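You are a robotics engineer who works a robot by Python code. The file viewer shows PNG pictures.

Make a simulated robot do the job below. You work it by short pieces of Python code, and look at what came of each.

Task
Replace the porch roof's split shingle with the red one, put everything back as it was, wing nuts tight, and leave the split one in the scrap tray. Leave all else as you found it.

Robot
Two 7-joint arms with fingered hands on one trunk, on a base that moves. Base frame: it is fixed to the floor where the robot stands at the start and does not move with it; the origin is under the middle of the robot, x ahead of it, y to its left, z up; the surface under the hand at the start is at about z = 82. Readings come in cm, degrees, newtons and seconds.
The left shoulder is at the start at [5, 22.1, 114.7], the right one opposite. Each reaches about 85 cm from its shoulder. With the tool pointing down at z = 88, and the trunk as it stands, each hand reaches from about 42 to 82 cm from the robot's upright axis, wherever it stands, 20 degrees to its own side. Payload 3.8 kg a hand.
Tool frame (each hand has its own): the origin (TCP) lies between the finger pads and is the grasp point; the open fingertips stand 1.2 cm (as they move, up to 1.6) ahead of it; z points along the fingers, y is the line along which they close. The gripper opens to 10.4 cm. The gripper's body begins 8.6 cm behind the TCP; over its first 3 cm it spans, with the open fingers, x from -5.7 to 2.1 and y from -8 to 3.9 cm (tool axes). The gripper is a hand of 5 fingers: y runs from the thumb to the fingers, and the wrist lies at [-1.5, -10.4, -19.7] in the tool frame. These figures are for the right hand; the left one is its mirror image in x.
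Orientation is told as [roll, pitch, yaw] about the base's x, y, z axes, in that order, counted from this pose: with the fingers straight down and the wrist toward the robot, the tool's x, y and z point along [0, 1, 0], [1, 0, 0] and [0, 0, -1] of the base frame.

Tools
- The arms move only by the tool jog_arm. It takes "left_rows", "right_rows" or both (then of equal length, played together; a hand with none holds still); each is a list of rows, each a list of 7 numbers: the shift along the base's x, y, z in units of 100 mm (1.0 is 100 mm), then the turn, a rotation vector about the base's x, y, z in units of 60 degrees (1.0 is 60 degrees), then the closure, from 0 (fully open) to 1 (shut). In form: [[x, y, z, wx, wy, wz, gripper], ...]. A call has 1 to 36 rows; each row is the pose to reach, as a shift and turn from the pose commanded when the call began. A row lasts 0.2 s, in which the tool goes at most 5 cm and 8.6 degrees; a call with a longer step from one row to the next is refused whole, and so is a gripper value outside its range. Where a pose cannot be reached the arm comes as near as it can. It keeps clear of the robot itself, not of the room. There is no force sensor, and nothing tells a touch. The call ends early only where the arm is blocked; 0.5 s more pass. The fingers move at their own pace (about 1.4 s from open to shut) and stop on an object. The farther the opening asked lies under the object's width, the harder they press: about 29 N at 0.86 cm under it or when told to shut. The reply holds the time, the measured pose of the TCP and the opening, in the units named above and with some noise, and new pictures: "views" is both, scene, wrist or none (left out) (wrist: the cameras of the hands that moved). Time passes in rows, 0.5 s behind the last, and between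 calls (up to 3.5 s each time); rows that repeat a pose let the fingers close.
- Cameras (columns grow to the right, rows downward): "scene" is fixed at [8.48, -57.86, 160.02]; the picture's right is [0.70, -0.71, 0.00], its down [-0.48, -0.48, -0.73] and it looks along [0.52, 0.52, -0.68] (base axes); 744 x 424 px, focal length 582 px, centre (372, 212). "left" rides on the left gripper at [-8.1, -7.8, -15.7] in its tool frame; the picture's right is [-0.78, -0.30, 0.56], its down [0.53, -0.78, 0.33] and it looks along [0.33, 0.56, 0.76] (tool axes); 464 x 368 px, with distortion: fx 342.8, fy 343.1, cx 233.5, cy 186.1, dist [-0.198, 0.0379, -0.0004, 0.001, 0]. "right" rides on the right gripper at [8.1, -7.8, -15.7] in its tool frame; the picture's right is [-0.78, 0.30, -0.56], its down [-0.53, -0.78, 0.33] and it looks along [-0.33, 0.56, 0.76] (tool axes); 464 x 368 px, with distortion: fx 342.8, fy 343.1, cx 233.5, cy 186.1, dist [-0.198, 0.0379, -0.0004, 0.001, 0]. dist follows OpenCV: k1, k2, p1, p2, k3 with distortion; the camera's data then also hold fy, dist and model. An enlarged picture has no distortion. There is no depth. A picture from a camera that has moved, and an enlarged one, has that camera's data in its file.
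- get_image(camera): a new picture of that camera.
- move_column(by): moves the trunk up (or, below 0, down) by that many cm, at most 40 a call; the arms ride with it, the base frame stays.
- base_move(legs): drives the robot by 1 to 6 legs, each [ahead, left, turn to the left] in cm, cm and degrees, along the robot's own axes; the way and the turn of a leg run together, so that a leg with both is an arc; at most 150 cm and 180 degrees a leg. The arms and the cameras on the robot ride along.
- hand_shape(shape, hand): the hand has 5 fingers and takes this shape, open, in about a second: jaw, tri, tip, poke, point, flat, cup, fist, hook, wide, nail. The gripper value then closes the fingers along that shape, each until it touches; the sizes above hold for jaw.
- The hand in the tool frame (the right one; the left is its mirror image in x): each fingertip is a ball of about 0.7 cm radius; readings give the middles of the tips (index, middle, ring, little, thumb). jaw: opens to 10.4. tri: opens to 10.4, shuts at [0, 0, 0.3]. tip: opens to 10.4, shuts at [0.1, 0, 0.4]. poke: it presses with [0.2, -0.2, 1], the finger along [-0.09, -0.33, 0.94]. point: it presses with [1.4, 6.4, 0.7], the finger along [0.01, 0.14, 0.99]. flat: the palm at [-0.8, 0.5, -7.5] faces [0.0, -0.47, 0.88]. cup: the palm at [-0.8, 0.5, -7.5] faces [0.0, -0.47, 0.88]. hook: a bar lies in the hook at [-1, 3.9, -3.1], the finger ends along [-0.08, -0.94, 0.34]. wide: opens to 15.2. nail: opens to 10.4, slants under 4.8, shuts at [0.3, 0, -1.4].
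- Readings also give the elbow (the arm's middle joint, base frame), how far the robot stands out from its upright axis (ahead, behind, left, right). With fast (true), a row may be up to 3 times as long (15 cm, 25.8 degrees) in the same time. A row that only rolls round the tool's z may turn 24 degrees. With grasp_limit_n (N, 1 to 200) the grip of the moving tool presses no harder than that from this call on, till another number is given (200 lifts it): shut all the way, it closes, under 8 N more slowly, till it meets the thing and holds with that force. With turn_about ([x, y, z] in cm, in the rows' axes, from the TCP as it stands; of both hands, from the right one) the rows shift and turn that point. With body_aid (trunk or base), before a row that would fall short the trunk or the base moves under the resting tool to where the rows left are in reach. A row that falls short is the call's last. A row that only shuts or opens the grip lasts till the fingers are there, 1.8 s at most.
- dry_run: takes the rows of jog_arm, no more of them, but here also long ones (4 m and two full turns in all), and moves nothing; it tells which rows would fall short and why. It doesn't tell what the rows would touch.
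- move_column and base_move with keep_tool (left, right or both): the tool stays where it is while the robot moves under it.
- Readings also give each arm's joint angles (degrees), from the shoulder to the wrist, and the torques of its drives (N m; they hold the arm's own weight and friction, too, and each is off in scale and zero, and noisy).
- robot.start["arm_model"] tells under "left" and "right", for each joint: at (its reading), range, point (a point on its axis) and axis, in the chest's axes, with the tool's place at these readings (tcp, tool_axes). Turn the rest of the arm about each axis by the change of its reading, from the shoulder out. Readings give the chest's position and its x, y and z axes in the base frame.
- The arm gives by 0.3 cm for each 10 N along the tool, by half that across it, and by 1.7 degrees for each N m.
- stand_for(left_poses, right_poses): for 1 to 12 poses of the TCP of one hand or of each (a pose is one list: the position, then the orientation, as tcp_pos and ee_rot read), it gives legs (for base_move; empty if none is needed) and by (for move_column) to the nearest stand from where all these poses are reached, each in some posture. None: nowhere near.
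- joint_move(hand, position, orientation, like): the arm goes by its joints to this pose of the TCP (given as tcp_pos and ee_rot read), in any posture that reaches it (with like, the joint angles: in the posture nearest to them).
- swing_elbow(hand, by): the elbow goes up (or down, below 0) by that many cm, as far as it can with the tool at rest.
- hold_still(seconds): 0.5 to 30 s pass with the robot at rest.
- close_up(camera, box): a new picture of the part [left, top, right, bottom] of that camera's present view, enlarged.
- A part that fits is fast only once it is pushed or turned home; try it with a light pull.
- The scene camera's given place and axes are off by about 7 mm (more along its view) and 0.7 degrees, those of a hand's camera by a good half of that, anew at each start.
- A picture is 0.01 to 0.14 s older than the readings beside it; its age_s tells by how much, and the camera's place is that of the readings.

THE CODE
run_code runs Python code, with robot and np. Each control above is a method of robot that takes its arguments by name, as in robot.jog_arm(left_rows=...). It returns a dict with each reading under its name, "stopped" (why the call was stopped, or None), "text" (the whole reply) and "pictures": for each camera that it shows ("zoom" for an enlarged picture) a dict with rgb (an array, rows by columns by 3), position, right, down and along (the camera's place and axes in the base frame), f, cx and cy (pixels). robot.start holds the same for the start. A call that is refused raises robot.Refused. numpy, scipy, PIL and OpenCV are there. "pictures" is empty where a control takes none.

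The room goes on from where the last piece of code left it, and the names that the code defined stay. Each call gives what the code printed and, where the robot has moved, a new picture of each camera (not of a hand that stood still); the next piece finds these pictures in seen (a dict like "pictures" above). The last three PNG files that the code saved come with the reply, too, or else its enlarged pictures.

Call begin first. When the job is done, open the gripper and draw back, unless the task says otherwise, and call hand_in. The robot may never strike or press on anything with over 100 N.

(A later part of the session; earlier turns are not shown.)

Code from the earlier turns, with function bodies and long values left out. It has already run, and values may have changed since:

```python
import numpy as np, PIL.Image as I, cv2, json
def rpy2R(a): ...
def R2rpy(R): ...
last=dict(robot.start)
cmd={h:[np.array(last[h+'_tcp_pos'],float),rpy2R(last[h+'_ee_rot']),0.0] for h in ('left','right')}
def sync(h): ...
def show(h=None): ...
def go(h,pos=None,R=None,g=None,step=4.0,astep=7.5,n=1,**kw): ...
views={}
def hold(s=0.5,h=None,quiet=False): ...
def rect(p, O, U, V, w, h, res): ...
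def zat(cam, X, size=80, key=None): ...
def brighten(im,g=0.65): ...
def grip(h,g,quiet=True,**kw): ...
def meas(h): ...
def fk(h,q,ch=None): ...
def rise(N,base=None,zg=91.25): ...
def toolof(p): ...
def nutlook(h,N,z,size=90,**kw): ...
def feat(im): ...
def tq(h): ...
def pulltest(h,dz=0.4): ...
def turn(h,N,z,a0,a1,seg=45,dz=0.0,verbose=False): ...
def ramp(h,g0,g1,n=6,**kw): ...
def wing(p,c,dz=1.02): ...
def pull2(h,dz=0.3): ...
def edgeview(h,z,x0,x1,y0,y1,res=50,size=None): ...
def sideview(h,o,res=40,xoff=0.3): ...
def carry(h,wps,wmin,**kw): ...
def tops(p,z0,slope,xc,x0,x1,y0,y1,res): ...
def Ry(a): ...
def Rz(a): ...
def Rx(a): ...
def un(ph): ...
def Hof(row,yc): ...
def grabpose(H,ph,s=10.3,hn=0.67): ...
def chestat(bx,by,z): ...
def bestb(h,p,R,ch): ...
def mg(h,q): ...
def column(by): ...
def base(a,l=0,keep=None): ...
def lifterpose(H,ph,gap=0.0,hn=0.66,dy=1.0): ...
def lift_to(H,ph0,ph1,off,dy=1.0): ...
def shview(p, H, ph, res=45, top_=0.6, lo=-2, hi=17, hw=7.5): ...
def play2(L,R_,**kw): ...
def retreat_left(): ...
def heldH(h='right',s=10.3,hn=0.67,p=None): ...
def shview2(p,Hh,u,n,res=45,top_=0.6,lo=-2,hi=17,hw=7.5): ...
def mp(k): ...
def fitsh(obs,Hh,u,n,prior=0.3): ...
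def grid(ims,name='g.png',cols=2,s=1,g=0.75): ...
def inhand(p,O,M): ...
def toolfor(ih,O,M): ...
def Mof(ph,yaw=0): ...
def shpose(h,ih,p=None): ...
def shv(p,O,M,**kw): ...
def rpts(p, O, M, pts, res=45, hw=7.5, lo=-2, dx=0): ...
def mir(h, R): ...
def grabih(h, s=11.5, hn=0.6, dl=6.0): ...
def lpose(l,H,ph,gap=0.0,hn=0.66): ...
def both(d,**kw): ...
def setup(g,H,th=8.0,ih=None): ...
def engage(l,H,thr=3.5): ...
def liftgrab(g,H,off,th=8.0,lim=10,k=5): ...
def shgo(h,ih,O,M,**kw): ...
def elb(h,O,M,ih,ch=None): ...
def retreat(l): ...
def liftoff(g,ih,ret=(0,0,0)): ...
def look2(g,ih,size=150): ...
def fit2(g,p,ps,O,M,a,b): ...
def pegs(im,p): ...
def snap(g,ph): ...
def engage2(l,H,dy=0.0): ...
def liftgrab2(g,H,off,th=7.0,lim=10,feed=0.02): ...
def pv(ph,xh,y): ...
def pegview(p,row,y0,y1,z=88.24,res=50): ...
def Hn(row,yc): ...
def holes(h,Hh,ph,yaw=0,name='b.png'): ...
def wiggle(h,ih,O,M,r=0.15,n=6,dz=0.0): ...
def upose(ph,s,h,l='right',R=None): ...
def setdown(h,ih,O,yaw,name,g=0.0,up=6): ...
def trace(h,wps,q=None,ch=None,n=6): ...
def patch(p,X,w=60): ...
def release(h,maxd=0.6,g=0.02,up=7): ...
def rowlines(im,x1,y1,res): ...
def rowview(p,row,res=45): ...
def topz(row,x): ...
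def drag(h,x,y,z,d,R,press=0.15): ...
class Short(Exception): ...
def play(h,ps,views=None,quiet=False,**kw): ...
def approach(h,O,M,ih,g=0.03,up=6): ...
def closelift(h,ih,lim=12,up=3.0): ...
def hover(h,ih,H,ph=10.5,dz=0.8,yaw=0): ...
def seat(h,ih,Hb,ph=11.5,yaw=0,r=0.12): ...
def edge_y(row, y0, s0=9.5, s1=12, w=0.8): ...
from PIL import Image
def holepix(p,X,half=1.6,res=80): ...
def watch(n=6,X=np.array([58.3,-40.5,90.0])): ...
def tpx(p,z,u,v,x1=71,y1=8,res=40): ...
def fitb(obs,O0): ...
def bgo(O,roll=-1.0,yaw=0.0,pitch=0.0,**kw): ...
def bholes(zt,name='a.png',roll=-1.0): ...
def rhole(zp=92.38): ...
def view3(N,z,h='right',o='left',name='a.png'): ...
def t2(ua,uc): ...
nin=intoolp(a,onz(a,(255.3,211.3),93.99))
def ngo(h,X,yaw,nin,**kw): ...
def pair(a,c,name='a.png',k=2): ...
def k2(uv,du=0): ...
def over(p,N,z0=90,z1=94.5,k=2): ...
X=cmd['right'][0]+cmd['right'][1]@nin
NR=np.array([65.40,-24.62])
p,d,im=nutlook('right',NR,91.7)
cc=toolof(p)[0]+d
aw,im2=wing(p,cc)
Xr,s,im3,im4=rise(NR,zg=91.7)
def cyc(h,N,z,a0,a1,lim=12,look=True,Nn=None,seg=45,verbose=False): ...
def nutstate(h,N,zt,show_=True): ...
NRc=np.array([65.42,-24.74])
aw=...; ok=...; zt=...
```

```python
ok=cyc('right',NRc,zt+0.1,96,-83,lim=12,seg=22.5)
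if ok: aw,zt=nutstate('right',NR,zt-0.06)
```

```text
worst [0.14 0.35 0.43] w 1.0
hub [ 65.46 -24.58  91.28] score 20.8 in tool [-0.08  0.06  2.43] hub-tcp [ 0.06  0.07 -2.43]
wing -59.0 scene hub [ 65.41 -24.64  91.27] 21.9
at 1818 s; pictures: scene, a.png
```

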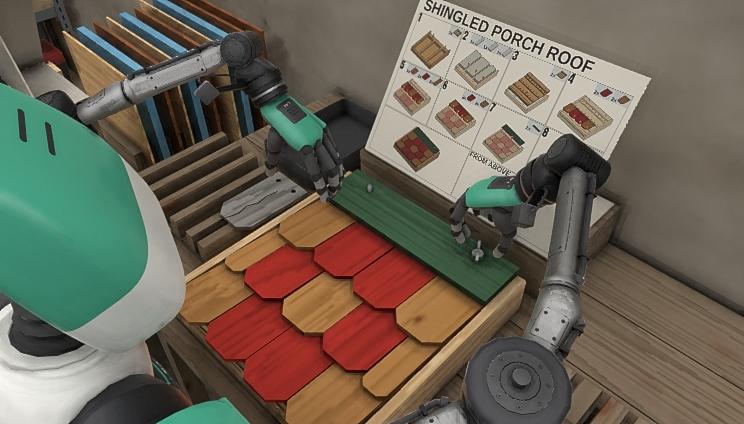

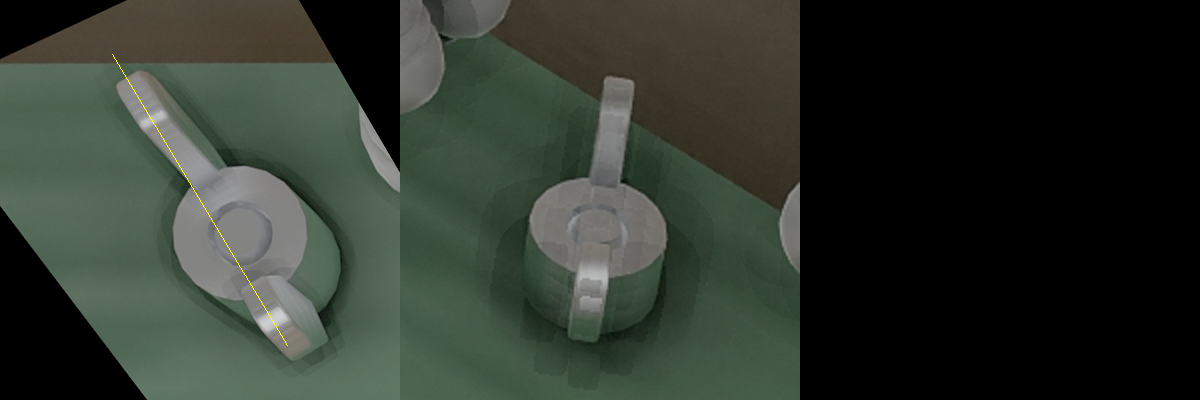

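```python
def zmoment(h,t0):
    P,Rr,pts,axs=fk(h,last[h+'_joint angles']); J=np.hstack([np.cross(axs,(P-pts)/100),axs]); dt=tq(h)-t0
    w=np.array([1,1,1,1,3,3,3.]); A=J*w[:,None]; lam=np.diag([0.02]*3+[1.0,1.0,0.0])
    x=np.linalg.lstsq(np.vstack([A,lam]),np.r_[dt*w,np.zeros(6)],rcond=None)[0]; return x[:3],x[5]
def tighten(h,N,z,a0,a1,lim=20,step=15,start=True,zh=91.22):
    if start:
        go(h,np.r_[N,z+1.2],[0,0,a0],g=0.55,quiet=True); go(h,np.r_[N,z],step=0.6,quiet=True)
    grip(h,1.0,grasp_limit_n=lim); ims=[]; n=int(round(abs(a1-a0)/step))
    for i in range(n+1):
        a=a0+(a1-a0)*i/n
        r=go(h,np.r_[N,z],[0,0,a],astep=7.5,quiet=True) if i else last
        T=np.array(r[h+'_fingertips'])[[0,1,4]]; e=meas(h)[0]-cmd[h][0]; ya=last[h+'_ee_rot'][2]
        p=zat(h,meas(h)[0],90); Pt,Rt=toolof(p); im,_=rect(p,np.r_[Pt[:2],zh+0.9]+Rt@[2.5,2.5,0],-Rt[:,0],-Rt[:,1],5,5,60); im=brighten(im,0.6).copy(); cv2.putText(im,str(round(a)),(5,20),0,0.7,(255,255,0),2); ims.append(im)
        print(round(a),'yaw err',round(ya-a,1),'e',e,T.ravel(),r[h+'_grip_width'],'tq',tq(h)[4:])
        bad=abs(T[2,0])>0.45 or np.linalg.norm(e)>0.6 or abs(T[0,1]-T[1,1])>0.9 or not 0.45<r[h+'_grip_width']<1.7 or T[:,2].min()<0.0
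        if bad: print('HALT'); break
    grid(ims,'a.png',cols=6); return a
a_end=tighten('right',NRc,91.36,96,-83)
```

```text
96 yaw err 0.2 e [-0.05  0.01  0.02] [ 0.88  2.07  0.43 -0.89  2.08  0.46 -0.11 -3.01  0.26] 3.49 tq [ 0.59  0.21 -0.04]
HALT
at 1821 s; pictures: scene, right, a.png
```

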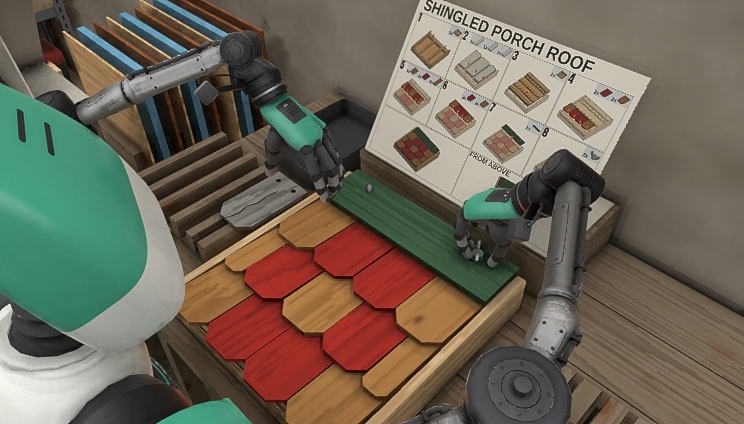

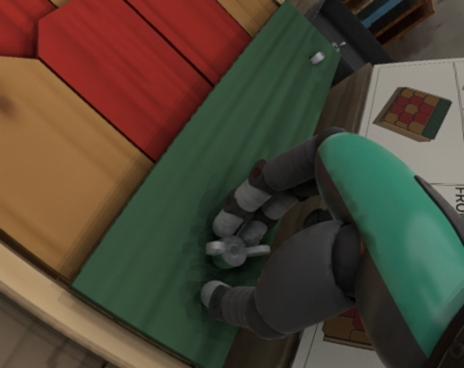

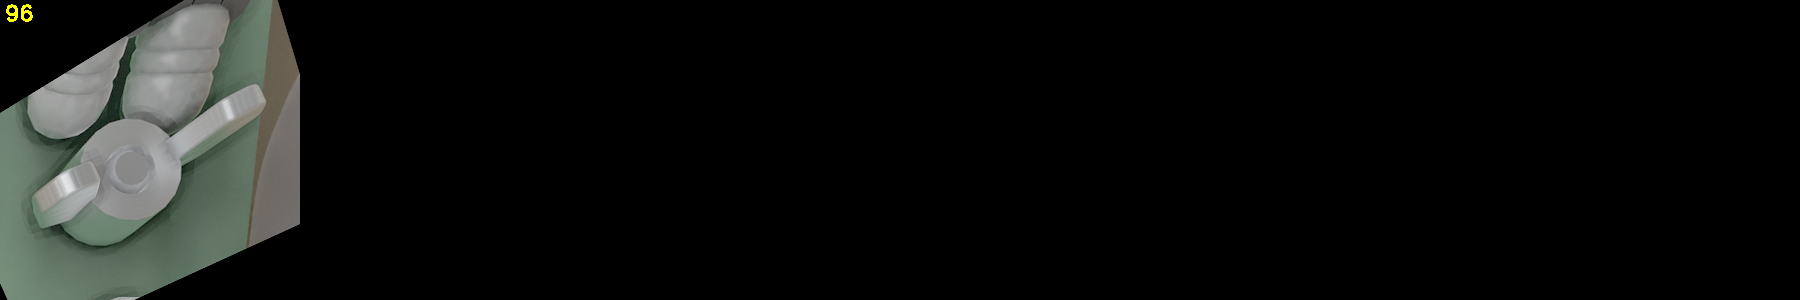

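```python
for i in range(2):
    hold(0.7,quiet=True); print(last['right_fingertips'],last['right_grip_width'],meas('right')[0]-cmd['right'][0])
```

```text
[[0.9, 1.19, 0.37], [-0.95, 1.51, 0.45], [-2.45, -0.72, -5.46], [-3.65, -0.79, -6.21], [0.02, -1.4, 0.35]] 1.02 [-0.06  0.03  0.07]
[[0.97, 1.01, 0.25], [-0.9, 1.35, 0.24], [-2.47, -0.69, -5.97], [-3.64, -0.84, -6.58], [0.01, -1.14, 0.31]] 0.9 [-0.09 -0.01  0.  ]
at 1822 s; pictures: scene, right
```

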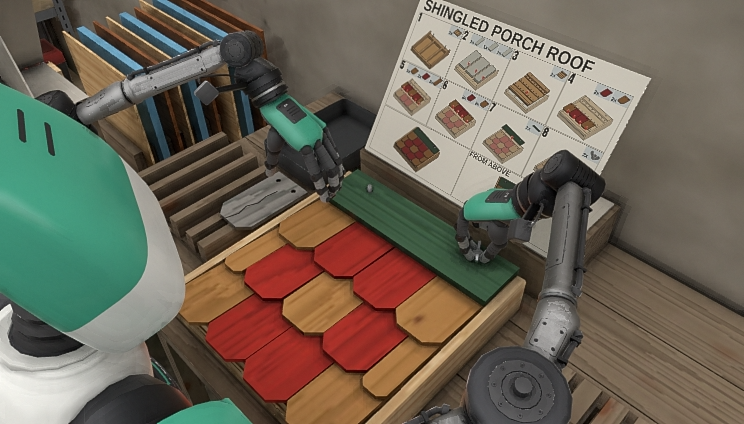

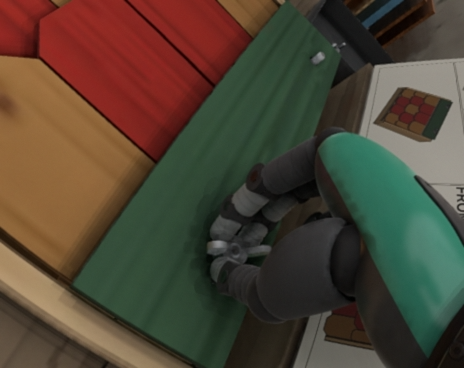

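```python
a_end=tighten('right',NRc+[0,0.04],91.38,96,-83,start=False)
```

```text
96 yaw err 0.3 e [-0.09 -0.01  0.  ] [ 0.97  1.01  0.25 -0.9   1.35  0.24  0.01 -1.14  0.31] 0.86 tq [ 0.62  0.51 -0.07]
81 yaw err 0.3 e [-0.16  0.    0.02] [ 0.85  0.87  0.26 -0.9   1.35  0.24 -0.08 -1.13  0.27] 0.86 tq [ 0.24  1.04 -0.04]
66 yaw err 0.2 e [-0.19  0.04  0.03] [ 0.93  0.99  0.31 -0.91  1.29  0.44  0.   -1.13  0.27] 0.86 tq [-0.26  1.09 -0.08]
51 yaw err 0.1 e [-0.09  0.18 -0.17] [ 0.93  0.99  0.31 -0.91  1.29  0.44  0.   -1.13  0.27] 0.86 tq [-0.63  0.99 -0.08]
36 yaw err 0.4 e [-0.12  0.09 -0.04] [ 0.93  0.99  0.31 -0.91  1.29  0.44 -0.1  -1.09  0.26] 0.78 tq [-1.4   1.07 -0.18]
21 yaw err 0.3 e [-0.17  0.25 -0.06] [ 0.93  0.99  0.31 -0.91  1.29  0.44 -0.1  -1.09  0.26] 0.75 tq [-1.25  0.13 -0.11]
6 yaw err 0.4 e [-0.23  0.35  0.01] [ 0.75  0.97  0.39 -1.07  1.25  0.21  0.07 -1.11  0.29] 0.79 tq [-1.97 -0.15 -0.12]
-8 yaw err 0.6 e [-0.04  0.34 -0.05] [ 0.75  0.97  0.39 -1.07  1.25  0.21 -0.02 -1.07  0.34] 0.78 tq [-1.74 -0.77 -0.15]
-23 yaw err 0.1 e [-0.06  0.24 -0.08] [ 0.75  0.97  0.39 -0.9   1.15  0.26  0.1  -1.09  0.34] 0.81 tq [-1.73 -0.7  -0.12]
-38 yaw err 0.5 e [ 0.04  0.44 -0.02] [ 0.85  1.    0.37 -0.75  1.29  0.36 -0.09 -1.18  0.25] 0.82 tq [-1.35 -1.22 -0.11]
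-53 yaw err 0.3 e [ 0.02  0.36 -0.07] [ 0.81  0.82  0.25 -0.75  1.29  0.36 -0.23 -1.21  0.36] 0.82 tq [-0.86 -1.75 -0.19]
-68 yaw err 0.6 e [ 0.14  0.39 -0.11] [ 0.81  0.82  0.25 -1.06  1.22  0.35 -0.11 -1.24  0.24] 0.81 tq [-0.71 -1.93 -0.11]
-83 yaw err 0.1 e [0.2  0.39 0.05] [ 0.81  0.82  0.25 -0.94  1.25  0.34 -0.11 -1.24  0.24] 0.87 tq [-0.42 -1.51 -0.07]
at 1833 s; pictures: scene, right, a.png
```

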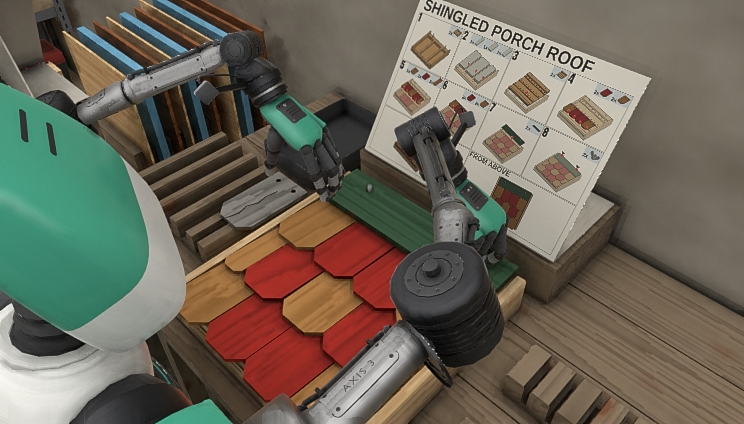

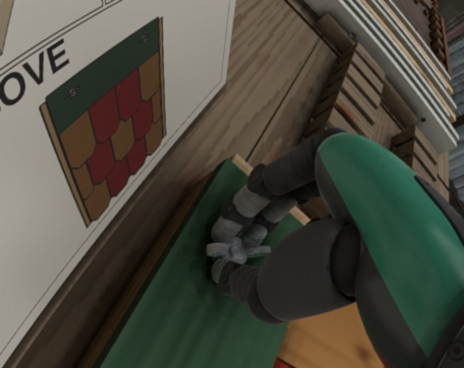

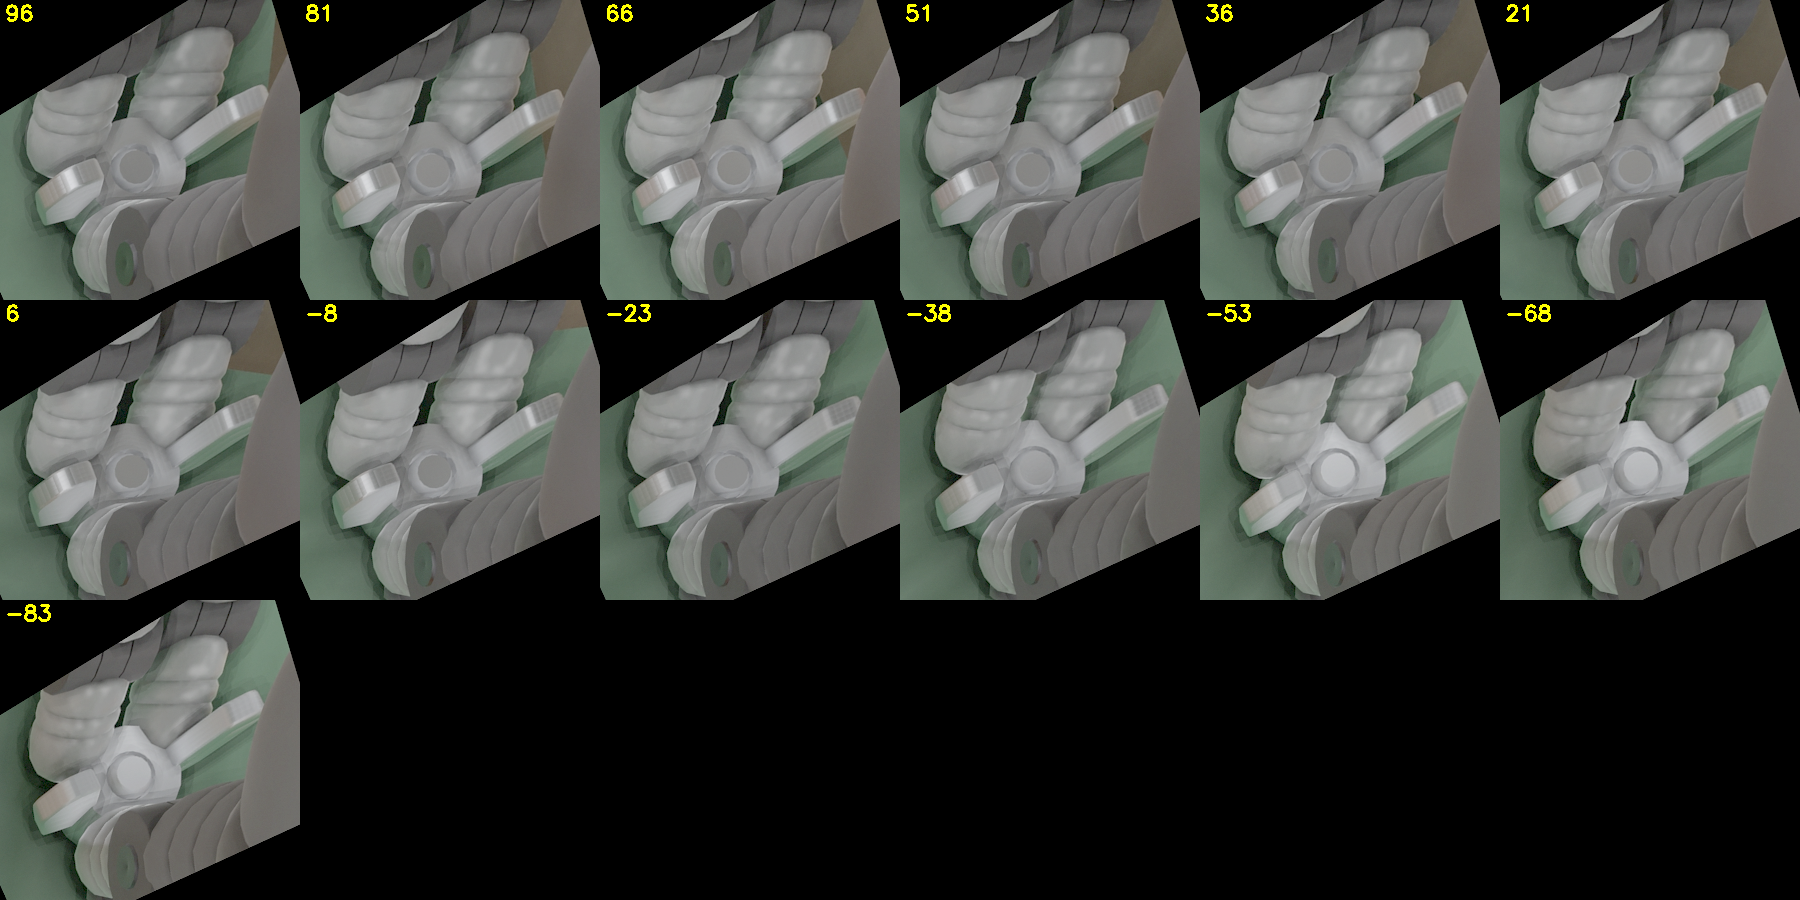

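```python
def letgo(h,N,z,a0):
    sync(h); go(h,cmd[h][0],quiet=True); grip(h,0.55); hold(0.6,quiet=True); a1=R2rpy(cmd[h][1])[2]
    go(h,np.r_[N,z+2.6],[0,0,a1],step=1.0,quiet=True); go(h,np.r_[N,z+2.6],[0,0,(a0+a1)/2],astep=15,quiet=True); go(h,np.r_[N,z+2.6],[0,0,a0],astep=15,quiet=True)
NS=np.array([65.47,-24.55])
letgo('right',NS,91.36,96)
aw,zt=nutstate('right',NR,91.2)
z=zat('left',np.r_[NR,90.8],78); Image.fromarray(cv2.resize(brighten(z['rgb'],0.6),None,fx=2,fy=2)).save('b.png')
```

```text
hub [ 65.41 -24.57  91.2 ] score 20.7 in tool [-0.12  0.21  2.5 ] hub-tcp [ 0.1   0.24 -2.5 ]
wing -57.0 scene hub [ 65.42 -24.65  91.21] 21.5
at 1841 s; pictures: scene, right, a.png, b.png
```

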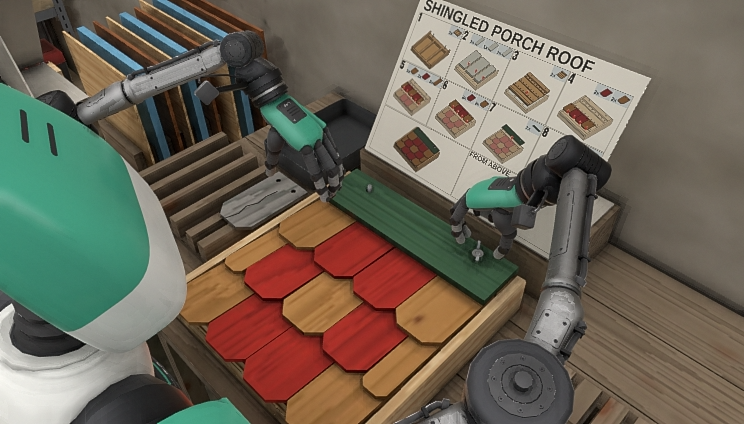

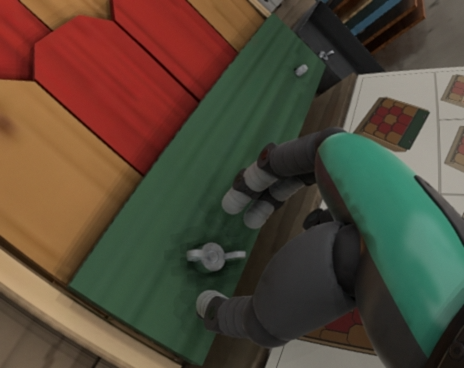

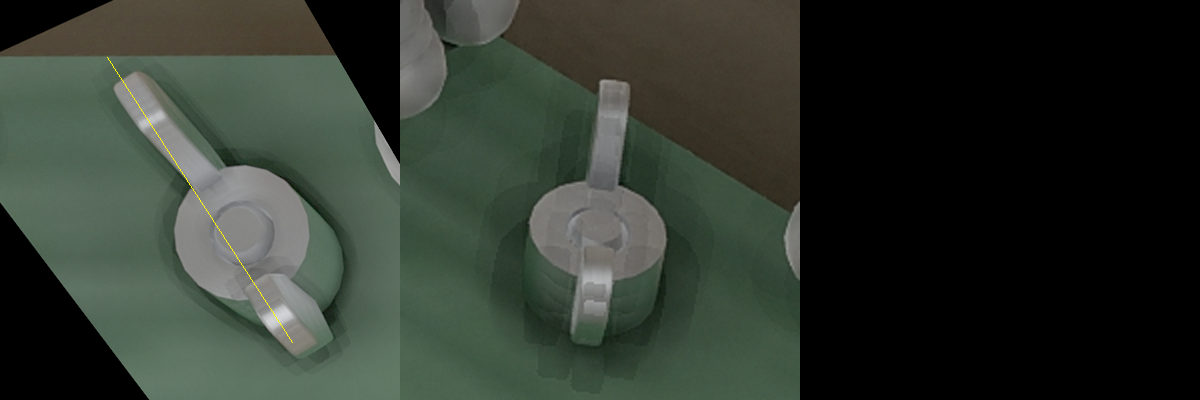

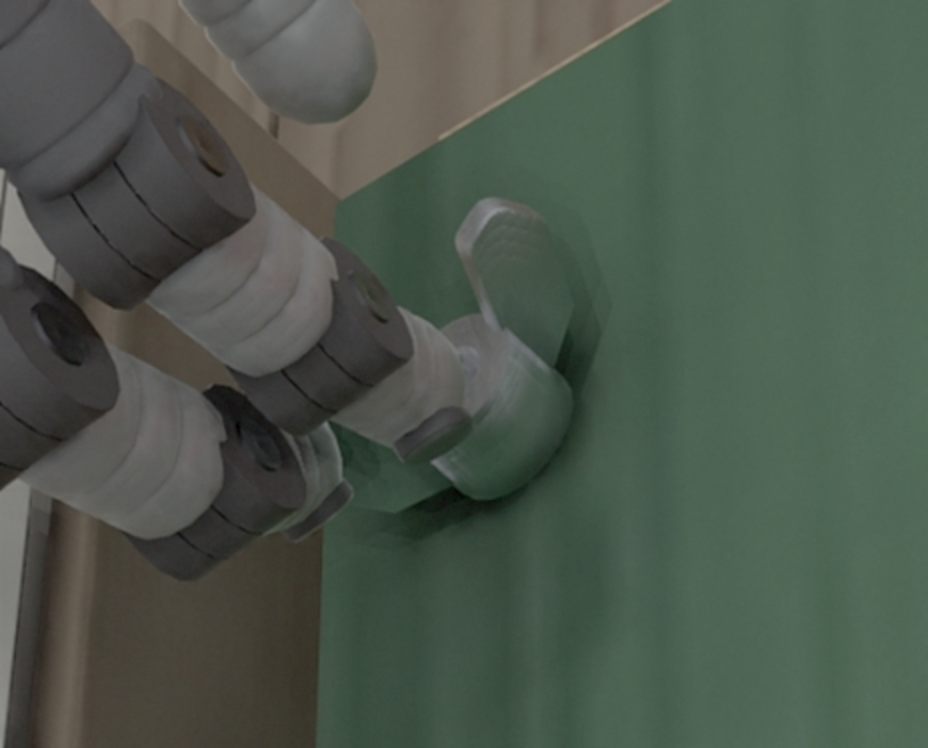

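```python
def nutimg(h,lab,zh=91.2):
    p=zat(h,meas(h)[0],90); Pt,Rt=toolof(p); s=1 if h=='right' else -1
    im,_=rect(p,np.r_[Pt[:2],zh+0.9]+Rt@[2.5,2.5,0],-Rt[:,0],-Rt[:,1],5,5,60); im=brighten(im,0.6).copy(); cv2.putText(im,str(lab),(5,20),0,0.7,(255,255,0),2); return im
def grab(h,N,z,a0,lim):
    go(h,np.r_[N,z+1.2],[0,0,a0],g=0.55,quiet=True); go(h,np.r_[N,z],step=0.6,quiet=True)
    grip(h,1.0,grasp_limit_n=lim)
    for i in range(4):
        hold(0.6,quiet=True)
        if last[h+'_grip_width']<1.5 and i: break
    T=np.array(last[h+'_fingertips'])[[0,1,4]]; print('grab',T.ravel(),last[h+'_grip_width'],meas(h)[0]-cmd[h][0])
def twist(h,N,z,off,angles,zh=91.2):
    ims=[]
    for a in angles:
        R=rpy2R([0,0,a]); r=go(h,np.r_[N,z]-R@np.r_[off,0],R,astep=5,quiet=True)
        T=np.array(r[h+'_fingertips'])[[0,1,4]]; e=meas(h)[0]-cmd[h][0]; ya=last[h+'_ee_rot'][2]; ims.append(nutimg(h,round(a),zh))
        print(round(a),'yaw err',round(ya-a,1),'e',e,T.ravel(),r[h+'_grip_width'],'tq',tq(h)[4:])
        bad=abs(T[2,0])>0.45 or np.linalg.norm(e)>0.5 or abs(T[0,1]-T[1,1])>0.9 or not 0.45<r[h+'_grip_width']<1.7 or T[:,2].min()<0.0
        if bad: print('HALT'); break
    grid(ims,'a.png',cols=6); return a
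grab('right',NS,91.36,97,20)
off=(rpy2R([0,0,97]).T@np.r_[NS-meas('right')[0][:2],0])[:2]; print(off)
a_end=twist('right',NS,91.36,[-0.08,0.0],[97,85,73,61,49,37,25,13])
```

```text
grab [ 0.87  1.42  0.41 -0.9   1.73  0.31  0.02 -1.26  0.4 ] 1.16 [-0.28 -0.46  0.09]
[-0.33  0.42]
97 yaw err -0.2 e [-0.01 -0.5  -0.06] [ 0.93  1.2   0.33 -0.75  1.48  0.37 -0.05 -0.79  0.32] 1.04 tq [ 1.1  -0.18  0.04]
HALT
at 1845 s; pictures: scene, right, a.png
```

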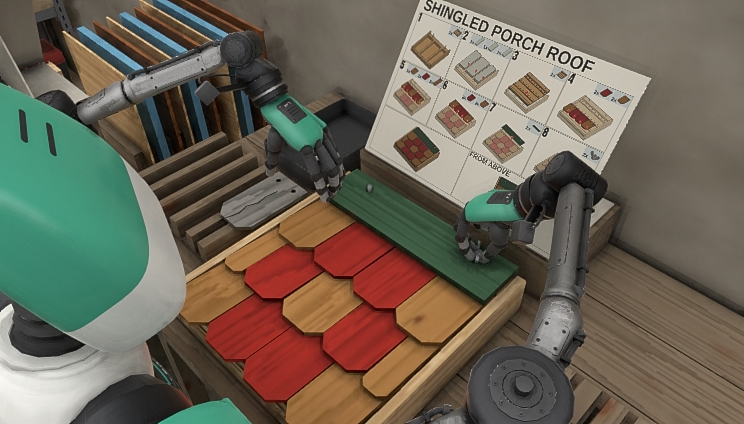

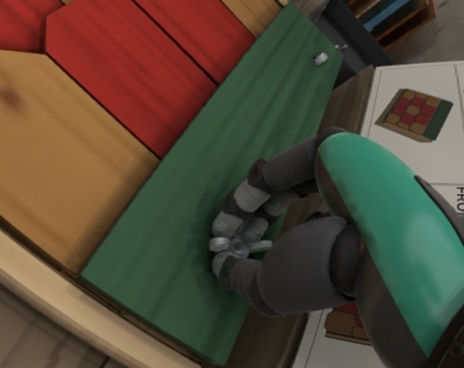

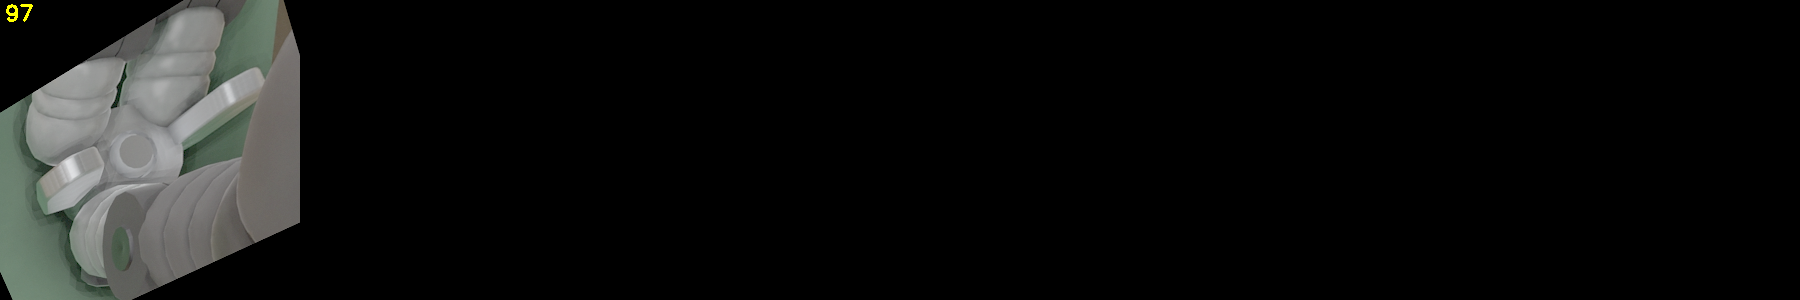

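```python
show('right'); print(last['right_elbow'])
a_end=twist('right',NS,91.36,[-0.12,0.36],[91,85,73,61,49,37,25,13])
```

```text
right pos [65.38, -25.06, 91.3] rot [-0.3, -0.2, 96.8] w 1.04 q [105.2, 30.5, -86.2, 56.8, 123.8, -82.2, -71.6] err [-0.01 -0.5  -0.06] t 1845.2
[37.24, -47.19, 108.13]
91 yaw err 0.2 e [-0.29 -0.3  -0.1 ] [ 0.93  1.2   0.33 -0.81  1.71  0.25 -0.27 -0.75  0.32] 1.03 tq [ 0.34 -0.38  0.05]
85 yaw err 0.2 e [-0.28 -0.32 -0.1 ] [ 0.93  1.2   0.33 -0.79  1.76  0.25 -0.15 -0.7   0.17] 1.03 tq [-0.09  0.09 -0.02]
73 yaw err 0.3 e [-0.13 -0.16 -0.07] [ 0.89  1.29  0.4  -1.05  1.69  0.36  0.1  -0.69  0.18] 1.03 tq [ 0.38 -0.2   0.03]
61 yaw err 0.3 e [-0.2  -0.16 -0.12] [ 0.89  1.29  0.4  -1.05  1.69  0.36  0.03 -0.62  0.18] 1.05 tq [-0.19  0.19 -0.08]
49 yaw err 0.0 e [-0.26 -0.18  0.04] [ 0.89  1.29  0.4  -0.9   1.61  0.29  0.03 -0.62  0.18] 1.05 tq [-0.84  0.19 -0.11]
37 yaw err 0.2 e [-0.17 -0.18  0.03] [ 0.89  1.29  0.4  -0.9   1.61  0.29  0.03 -0.62  0.18] 1.04 tq [-1.15 -0.16 -0.13]
25 yaw err 0.2 e [-0.22 -0.01  0.01] [ 0.83  1.32  0.34 -0.9   1.61  0.29 -0.14 -0.72  0.31] 1.03 tq [-1.45 -0.24 -0.18]
13 yaw err 0.7 e [-0.18 -0.05 -0.07] [ 0.84  1.29  0.3  -1.07  1.6   0.26 -0.16 -0.81  0.2 ] 1.05 tq [-1.69 -1.2  -0.22]
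at 1853 s; pictures: scene, right, a.png
```

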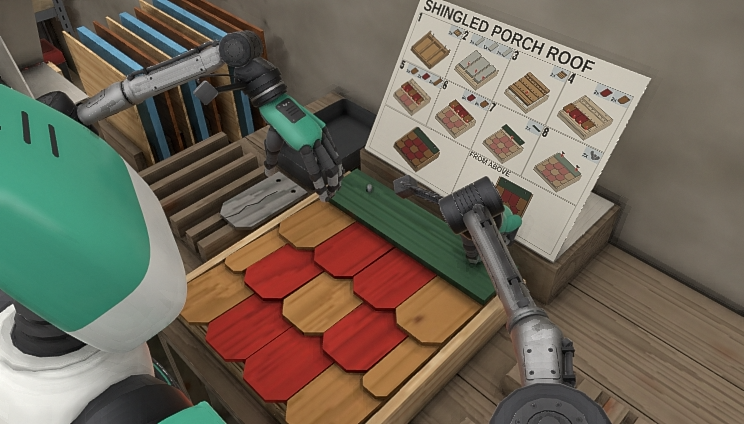

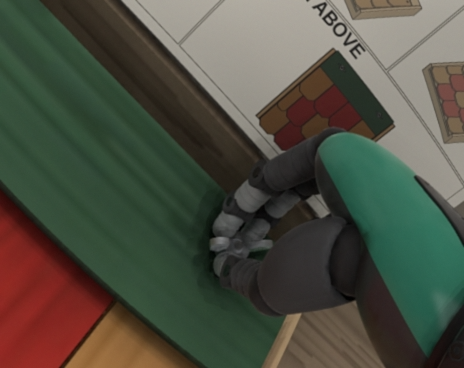

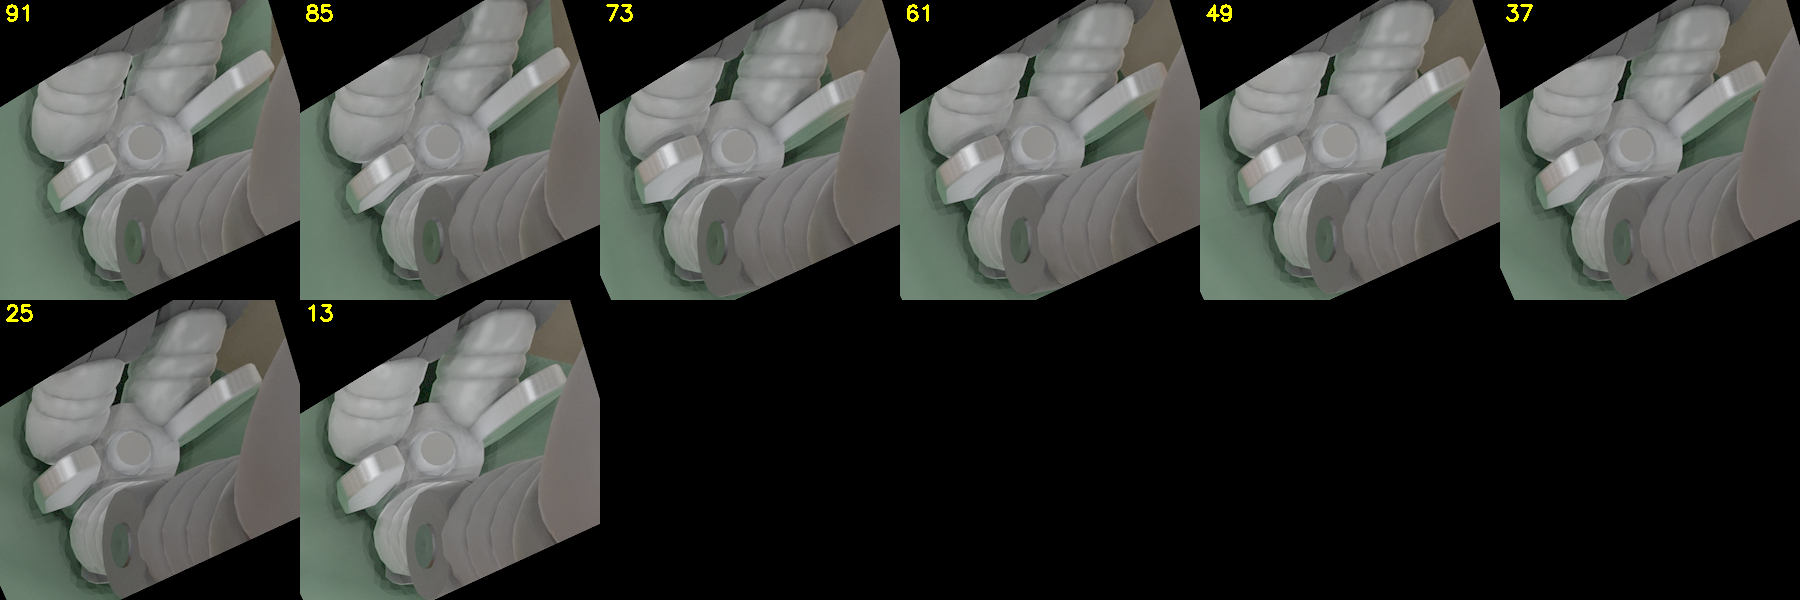

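```python
a_end=twist('right',NS+[-0.1,-0.03],91.36,[-0.12,0.40],[5,-3,-11,-19,-27,-35])
```

```text
5 yaw err 0.4 e [-0.06 -0.01 -0.09] [ 0.9   1.31  0.29 -1.07  1.6   0.26  0.01 -0.68  0.2 ] 1.06 tq [-1.42 -1.95 -0.31]
-3 yaw err 0.6 e [-0.03  0.08  0.01] [ 1.03  1.24  0.22 -1.07  1.6   0.26 -0.13 -0.81  0.26] 0.95 tq [-1.28 -1.95 -0.29]
-11 yaw err 0.6 e [-0.02  0.07  0.  ] [ 1.03  1.24  0.22 -0.89  1.7   0.31 -0.06 -0.78  0.21] 0.99 tq [-1.02 -2.24 -0.25]
-19 yaw err 0.6 e [-0.03  0.15 -0.15] [ 0.93  1.26  0.29 -0.9   1.6   0.28 -0.06 -0.78  0.21] 1.08 tq [-0.5  -2.86 -0.36]
-27 yaw err 0.7 e [-0.01  0.2  -0.05] [ 0.87  1.17  0.24 -0.87  1.68  0.3  -0.19 -0.85  0.3 ] 0.97 tq [-0.64 -2.71 -0.28]
-35 yaw err 0.8 e [0.1  0.23 0.12] [ 0.87  1.17  0.24 -0.94  1.66  0.24 -0.1  -0.67  0.23] 0.98 tq [-0.3  -3.14 -0.29]
at 1858 s; pictures: scene, right, a.png
```

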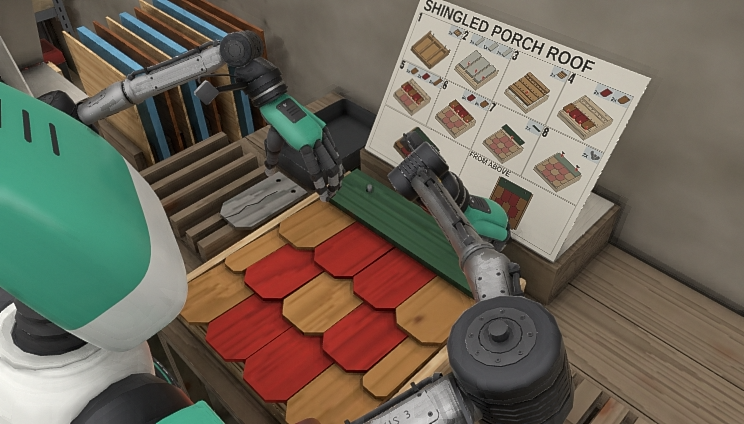

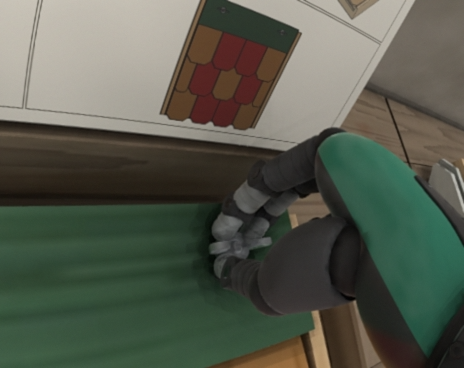

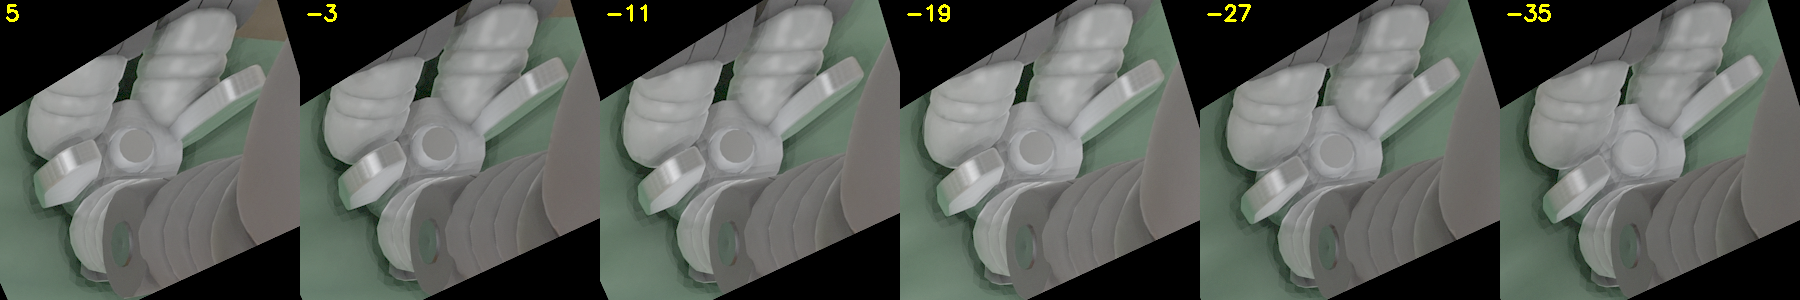

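```python
a_end=twist('right',NS+[-0.02,0.17],91.36,[-0.12,0.40],[-35,-40,-45,-50,-55])
```

```text
-35 yaw err 0.6 e [0.03 0.05 0.11] [ 0.87  1.17  0.24 -0.94  1.66  0.24 -0.18 -0.85  0.28] 0.98 tq [-0.43 -2.19 -0.13]
-40 yaw err 0.7 e [ 0.03 -0.09  0.03] [ 0.87  1.17  0.24 -0.9   1.7   0.35 -0.18 -0.85  0.28] 0.96 tq [-0.6  -1.97 -0.1 ]
-45 yaw err 0.7 e [ 0.1  -0.03  0.03] [ 0.84  1.03  0.24 -0.86  1.63  0.18  0.27 -0.71  0.36] 1.05 tq [-0.12 -2.16 -0.14]
-50 yaw err 0.7 e [ 0.23  0.02 -0.22] [ 0.76  0.87  0.2  -0.86  1.63  0.18  0.1  -0.76  0.31] 1.05 tq [-0.13 -2.51 -0.22]
-55 yaw err 0.9 e [ 0.22  0.02 -0.23] [ 0.76  0.87  0.2  -0.87  1.73  0.27  0.1  -0.76  0.31] 1.04 tq [ 0.49 -2.94 -0.23]
at 1861 s; pictures: scene, right, a.png
```

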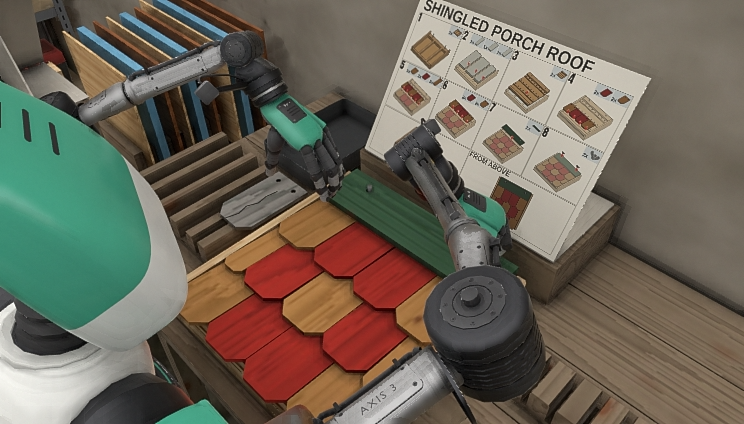

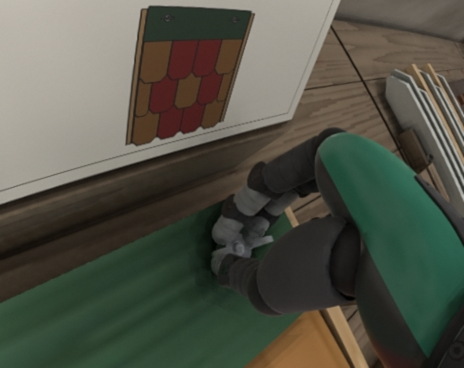

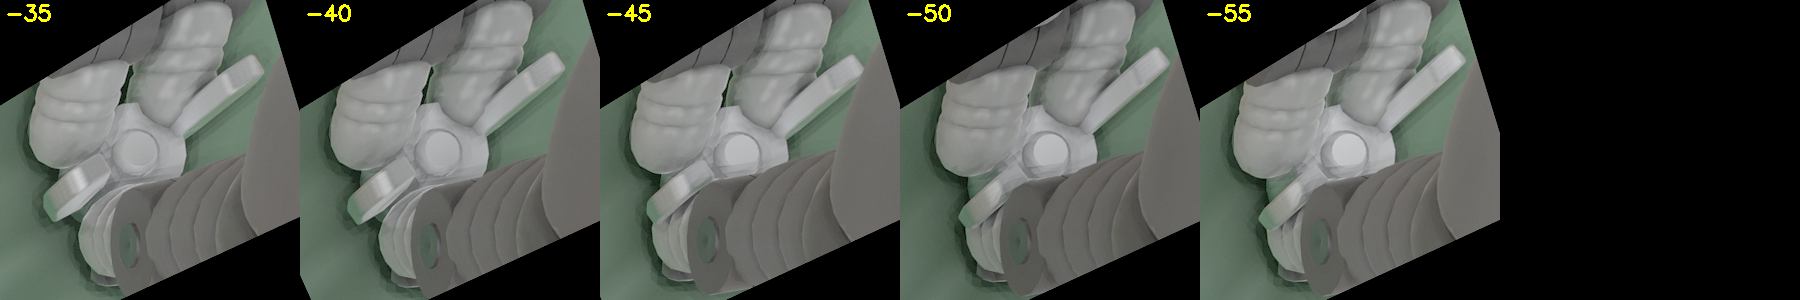

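```python
go('right',np.r_[NS+[-0.02,0.17],91.36]-rpy2R([0,0,-45])@[-0.12,0.4,0],[0,0,-45],quiet=True)
grip('right',0.55); hold(0.8,quiet=True); print(last['right_fingertips'])
go('right',np.r_[NS,94],[0,0,-45],step=1.0,quiet=True); go('right',np.r_[NS,94],[0,0,-15],quiet=True); go('right',np.r_[NS,92.5],quiet=True); hold(0.5,quiet=True)
p,d,im=nutlook('right',NR,91.15); cc=toolof(p)[0]+d; aw,im2=wing(p,cc); print(aw)
z=zat('left',np.r_[NR,90.8],78); grid([brighten(p['rgb'],0.7),brighten(im2,0.7),brighten(z['rgb'],0.6)],'a.png',cols=3)
```

```text
[[0.83, 3.08, 0.33], [-0.89, 3.09, 0.34], [-2.56, -0.7, -5.57], [-3.66, -0.82, -6.23], [0.01, -3.4, 0.26]]
hub [ 65.5  -24.73  91.15] score 19.4 in tool [0.2  0.06 1.12] hub-tcp [ 0.11  0.17 -1.13]
-11.0
at 1870 s; pictures: scene, right, a.png
```

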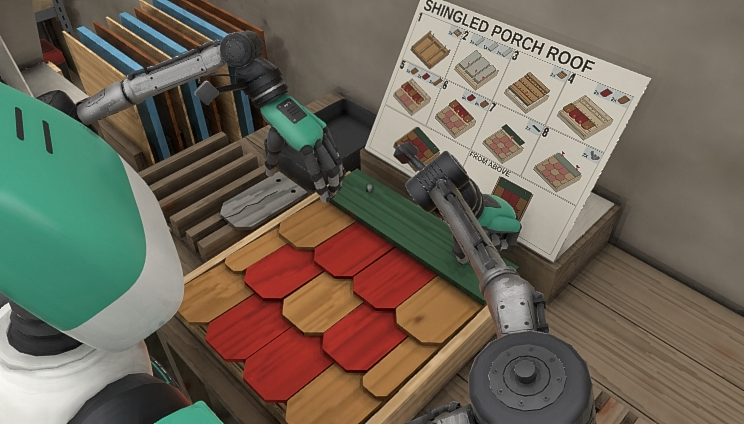

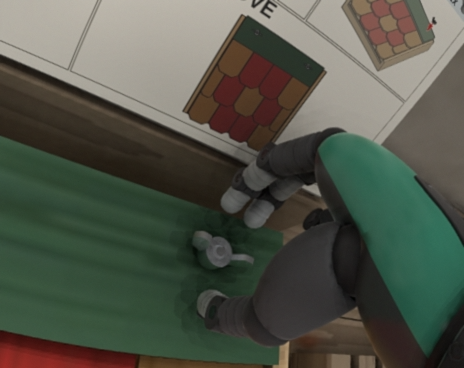

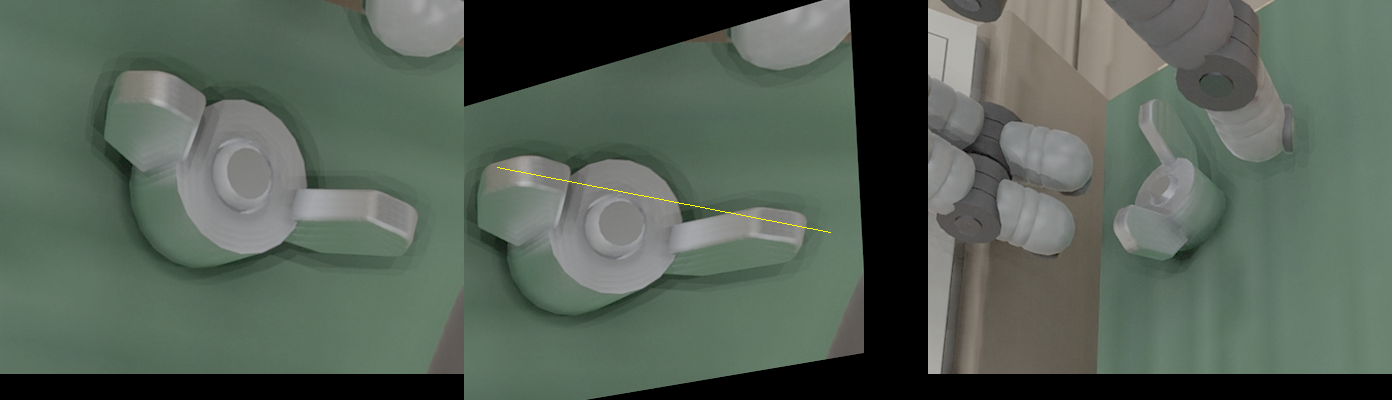

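```python
print(list(views.keys()))
N2=cmd['right'][0][:2]+d[:2]*0.7; print(N2)
grab('right',N2,91.3,-22,24)
a_end=twist('right',N2,91.3,[0,0],[-22,-28,-34,-40,-46,-52])
```

```text
['r1', 'r2', 'r3', 'r6', 'r4', 'r5', 'r7', 's0', 'l1', 'l2', 'l3', 'l4', 'l5', 'l6', 'k1', 'k2', 'n1', 'n2', 'n3', 'n4', 'sh_tri', 'shs_tri', 'sh_tip', 'shs_tip', 'sh_nail', 'shs_nail', 'sh_jaw', 'shs_jaw', 'sb', 'lb', 'rb', 'lt', 's1', 'g_r', 'g_l', 'ridge_in_hand0', 'g_s', 'h_r', 'h_l', 'h_s', 'pg_r', 'pg_l', 'pk', 'pkT3', 's_rack', 's_open', 'sp_a', 'sp_b', 'sp_l']
[ 65.55 -24.43]
grab [ 0.94  1.01  0.36 -0.8   0.67  0.38 -0.39 -1.06  0.16] 0.52 [-0.09 -0.41 -0.05]
-22 yaw err 0.2 e [-0.24 -0.41  0.03] [ 0.44  1.07  0.48 -0.86  0.69  0.34 -0.57 -1.24  0.17] 0.54 tq [ 0.59 -0.22 -0.03]
HALT
at 1875 s; pictures: scene, right, a.png
```

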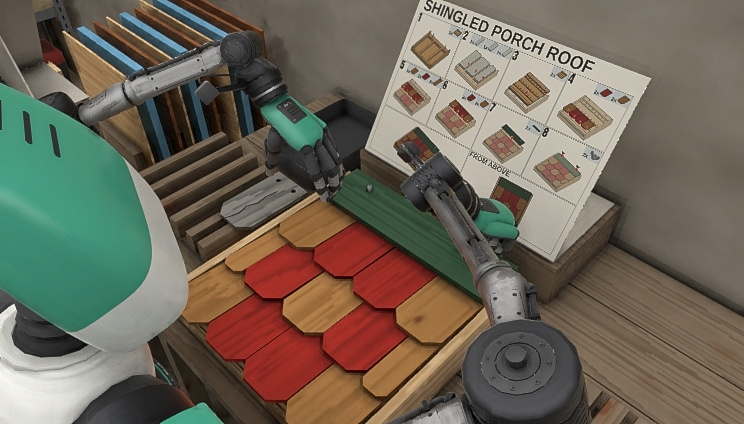

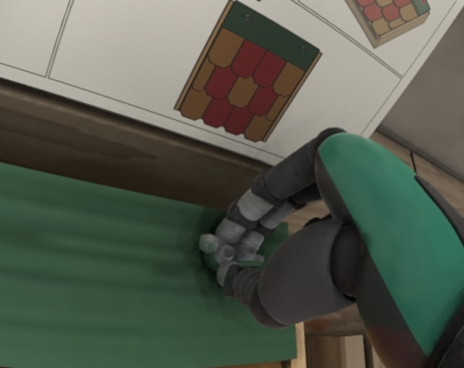

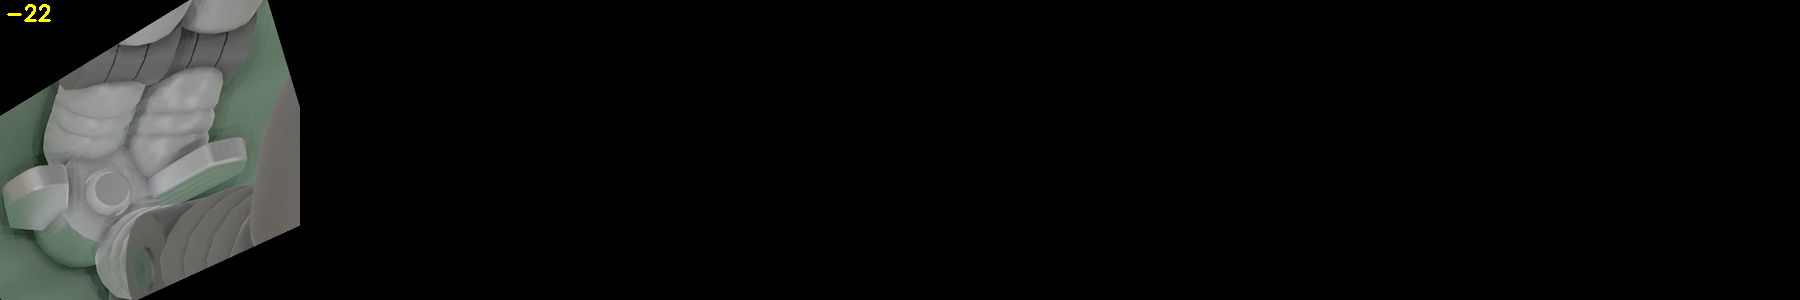

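```python
grip('right',0.55); hold(0.8,quiet=True); show('right')
def servo(h,N,z,yaw,zh,n=3,want=(0,0)):
    P=np.r_[N,z]
    for i in range(n):
        go(h,P,[0,0,yaw],quiet=True); hold(0.5,quiet=True)
        p,d,im=nutlook(h,cmd[h][0][:2],zh); dd=d[:2]-(toolof(p)[1]@np.r_[want,0])[:2]; print('   err',meas(h)[0]-P)
        if np.linalg.norm(dd)<0.1: break
        P=P+np.r_[0.8*dd,0]
    return cmd[h][0].copy(),im
Pc,im=servo('right',N2,91.3,-22,91.17); print(Pc); Image.fromarray(brighten(im,0.7)).save('a.png')
```

```text
right pos [65.35, -24.78, 91.29] rot [-0.2, -0.1, -22.2] w 4.61 q [123.9, 32.9, -108.8, 95.3, 68.8, -77.5, 87.5] err [-0.2  -0.35 -0.01] t 1877.3
hub [ 65.37 -24.61  91.17] score 19.6 in tool [ 0.28 -0.01  0.07] hub-tcp [ 0.1   0.26 -0.08]
   err [-0.22 -0.35 -0.03]
hub [ 65.36 -24.61  91.17] score 19.4 in tool [0.18 0.04 0.1 ] hub-tcp [ 0.1   0.15 -0.1 ]
   err [-0.26 -0.46  0.09]
hub [ 65.36 -24.45  91.17] score 19.6 in tool [-0.06  0.06  0.05] hub-tcp [ 0.03 -0.08 -0.05]
   err [-0.38 -0.4   0.15]
[ 65.71 -24.1   91.3 ]
at 1880 s; pictures: scene, right, a.png
```

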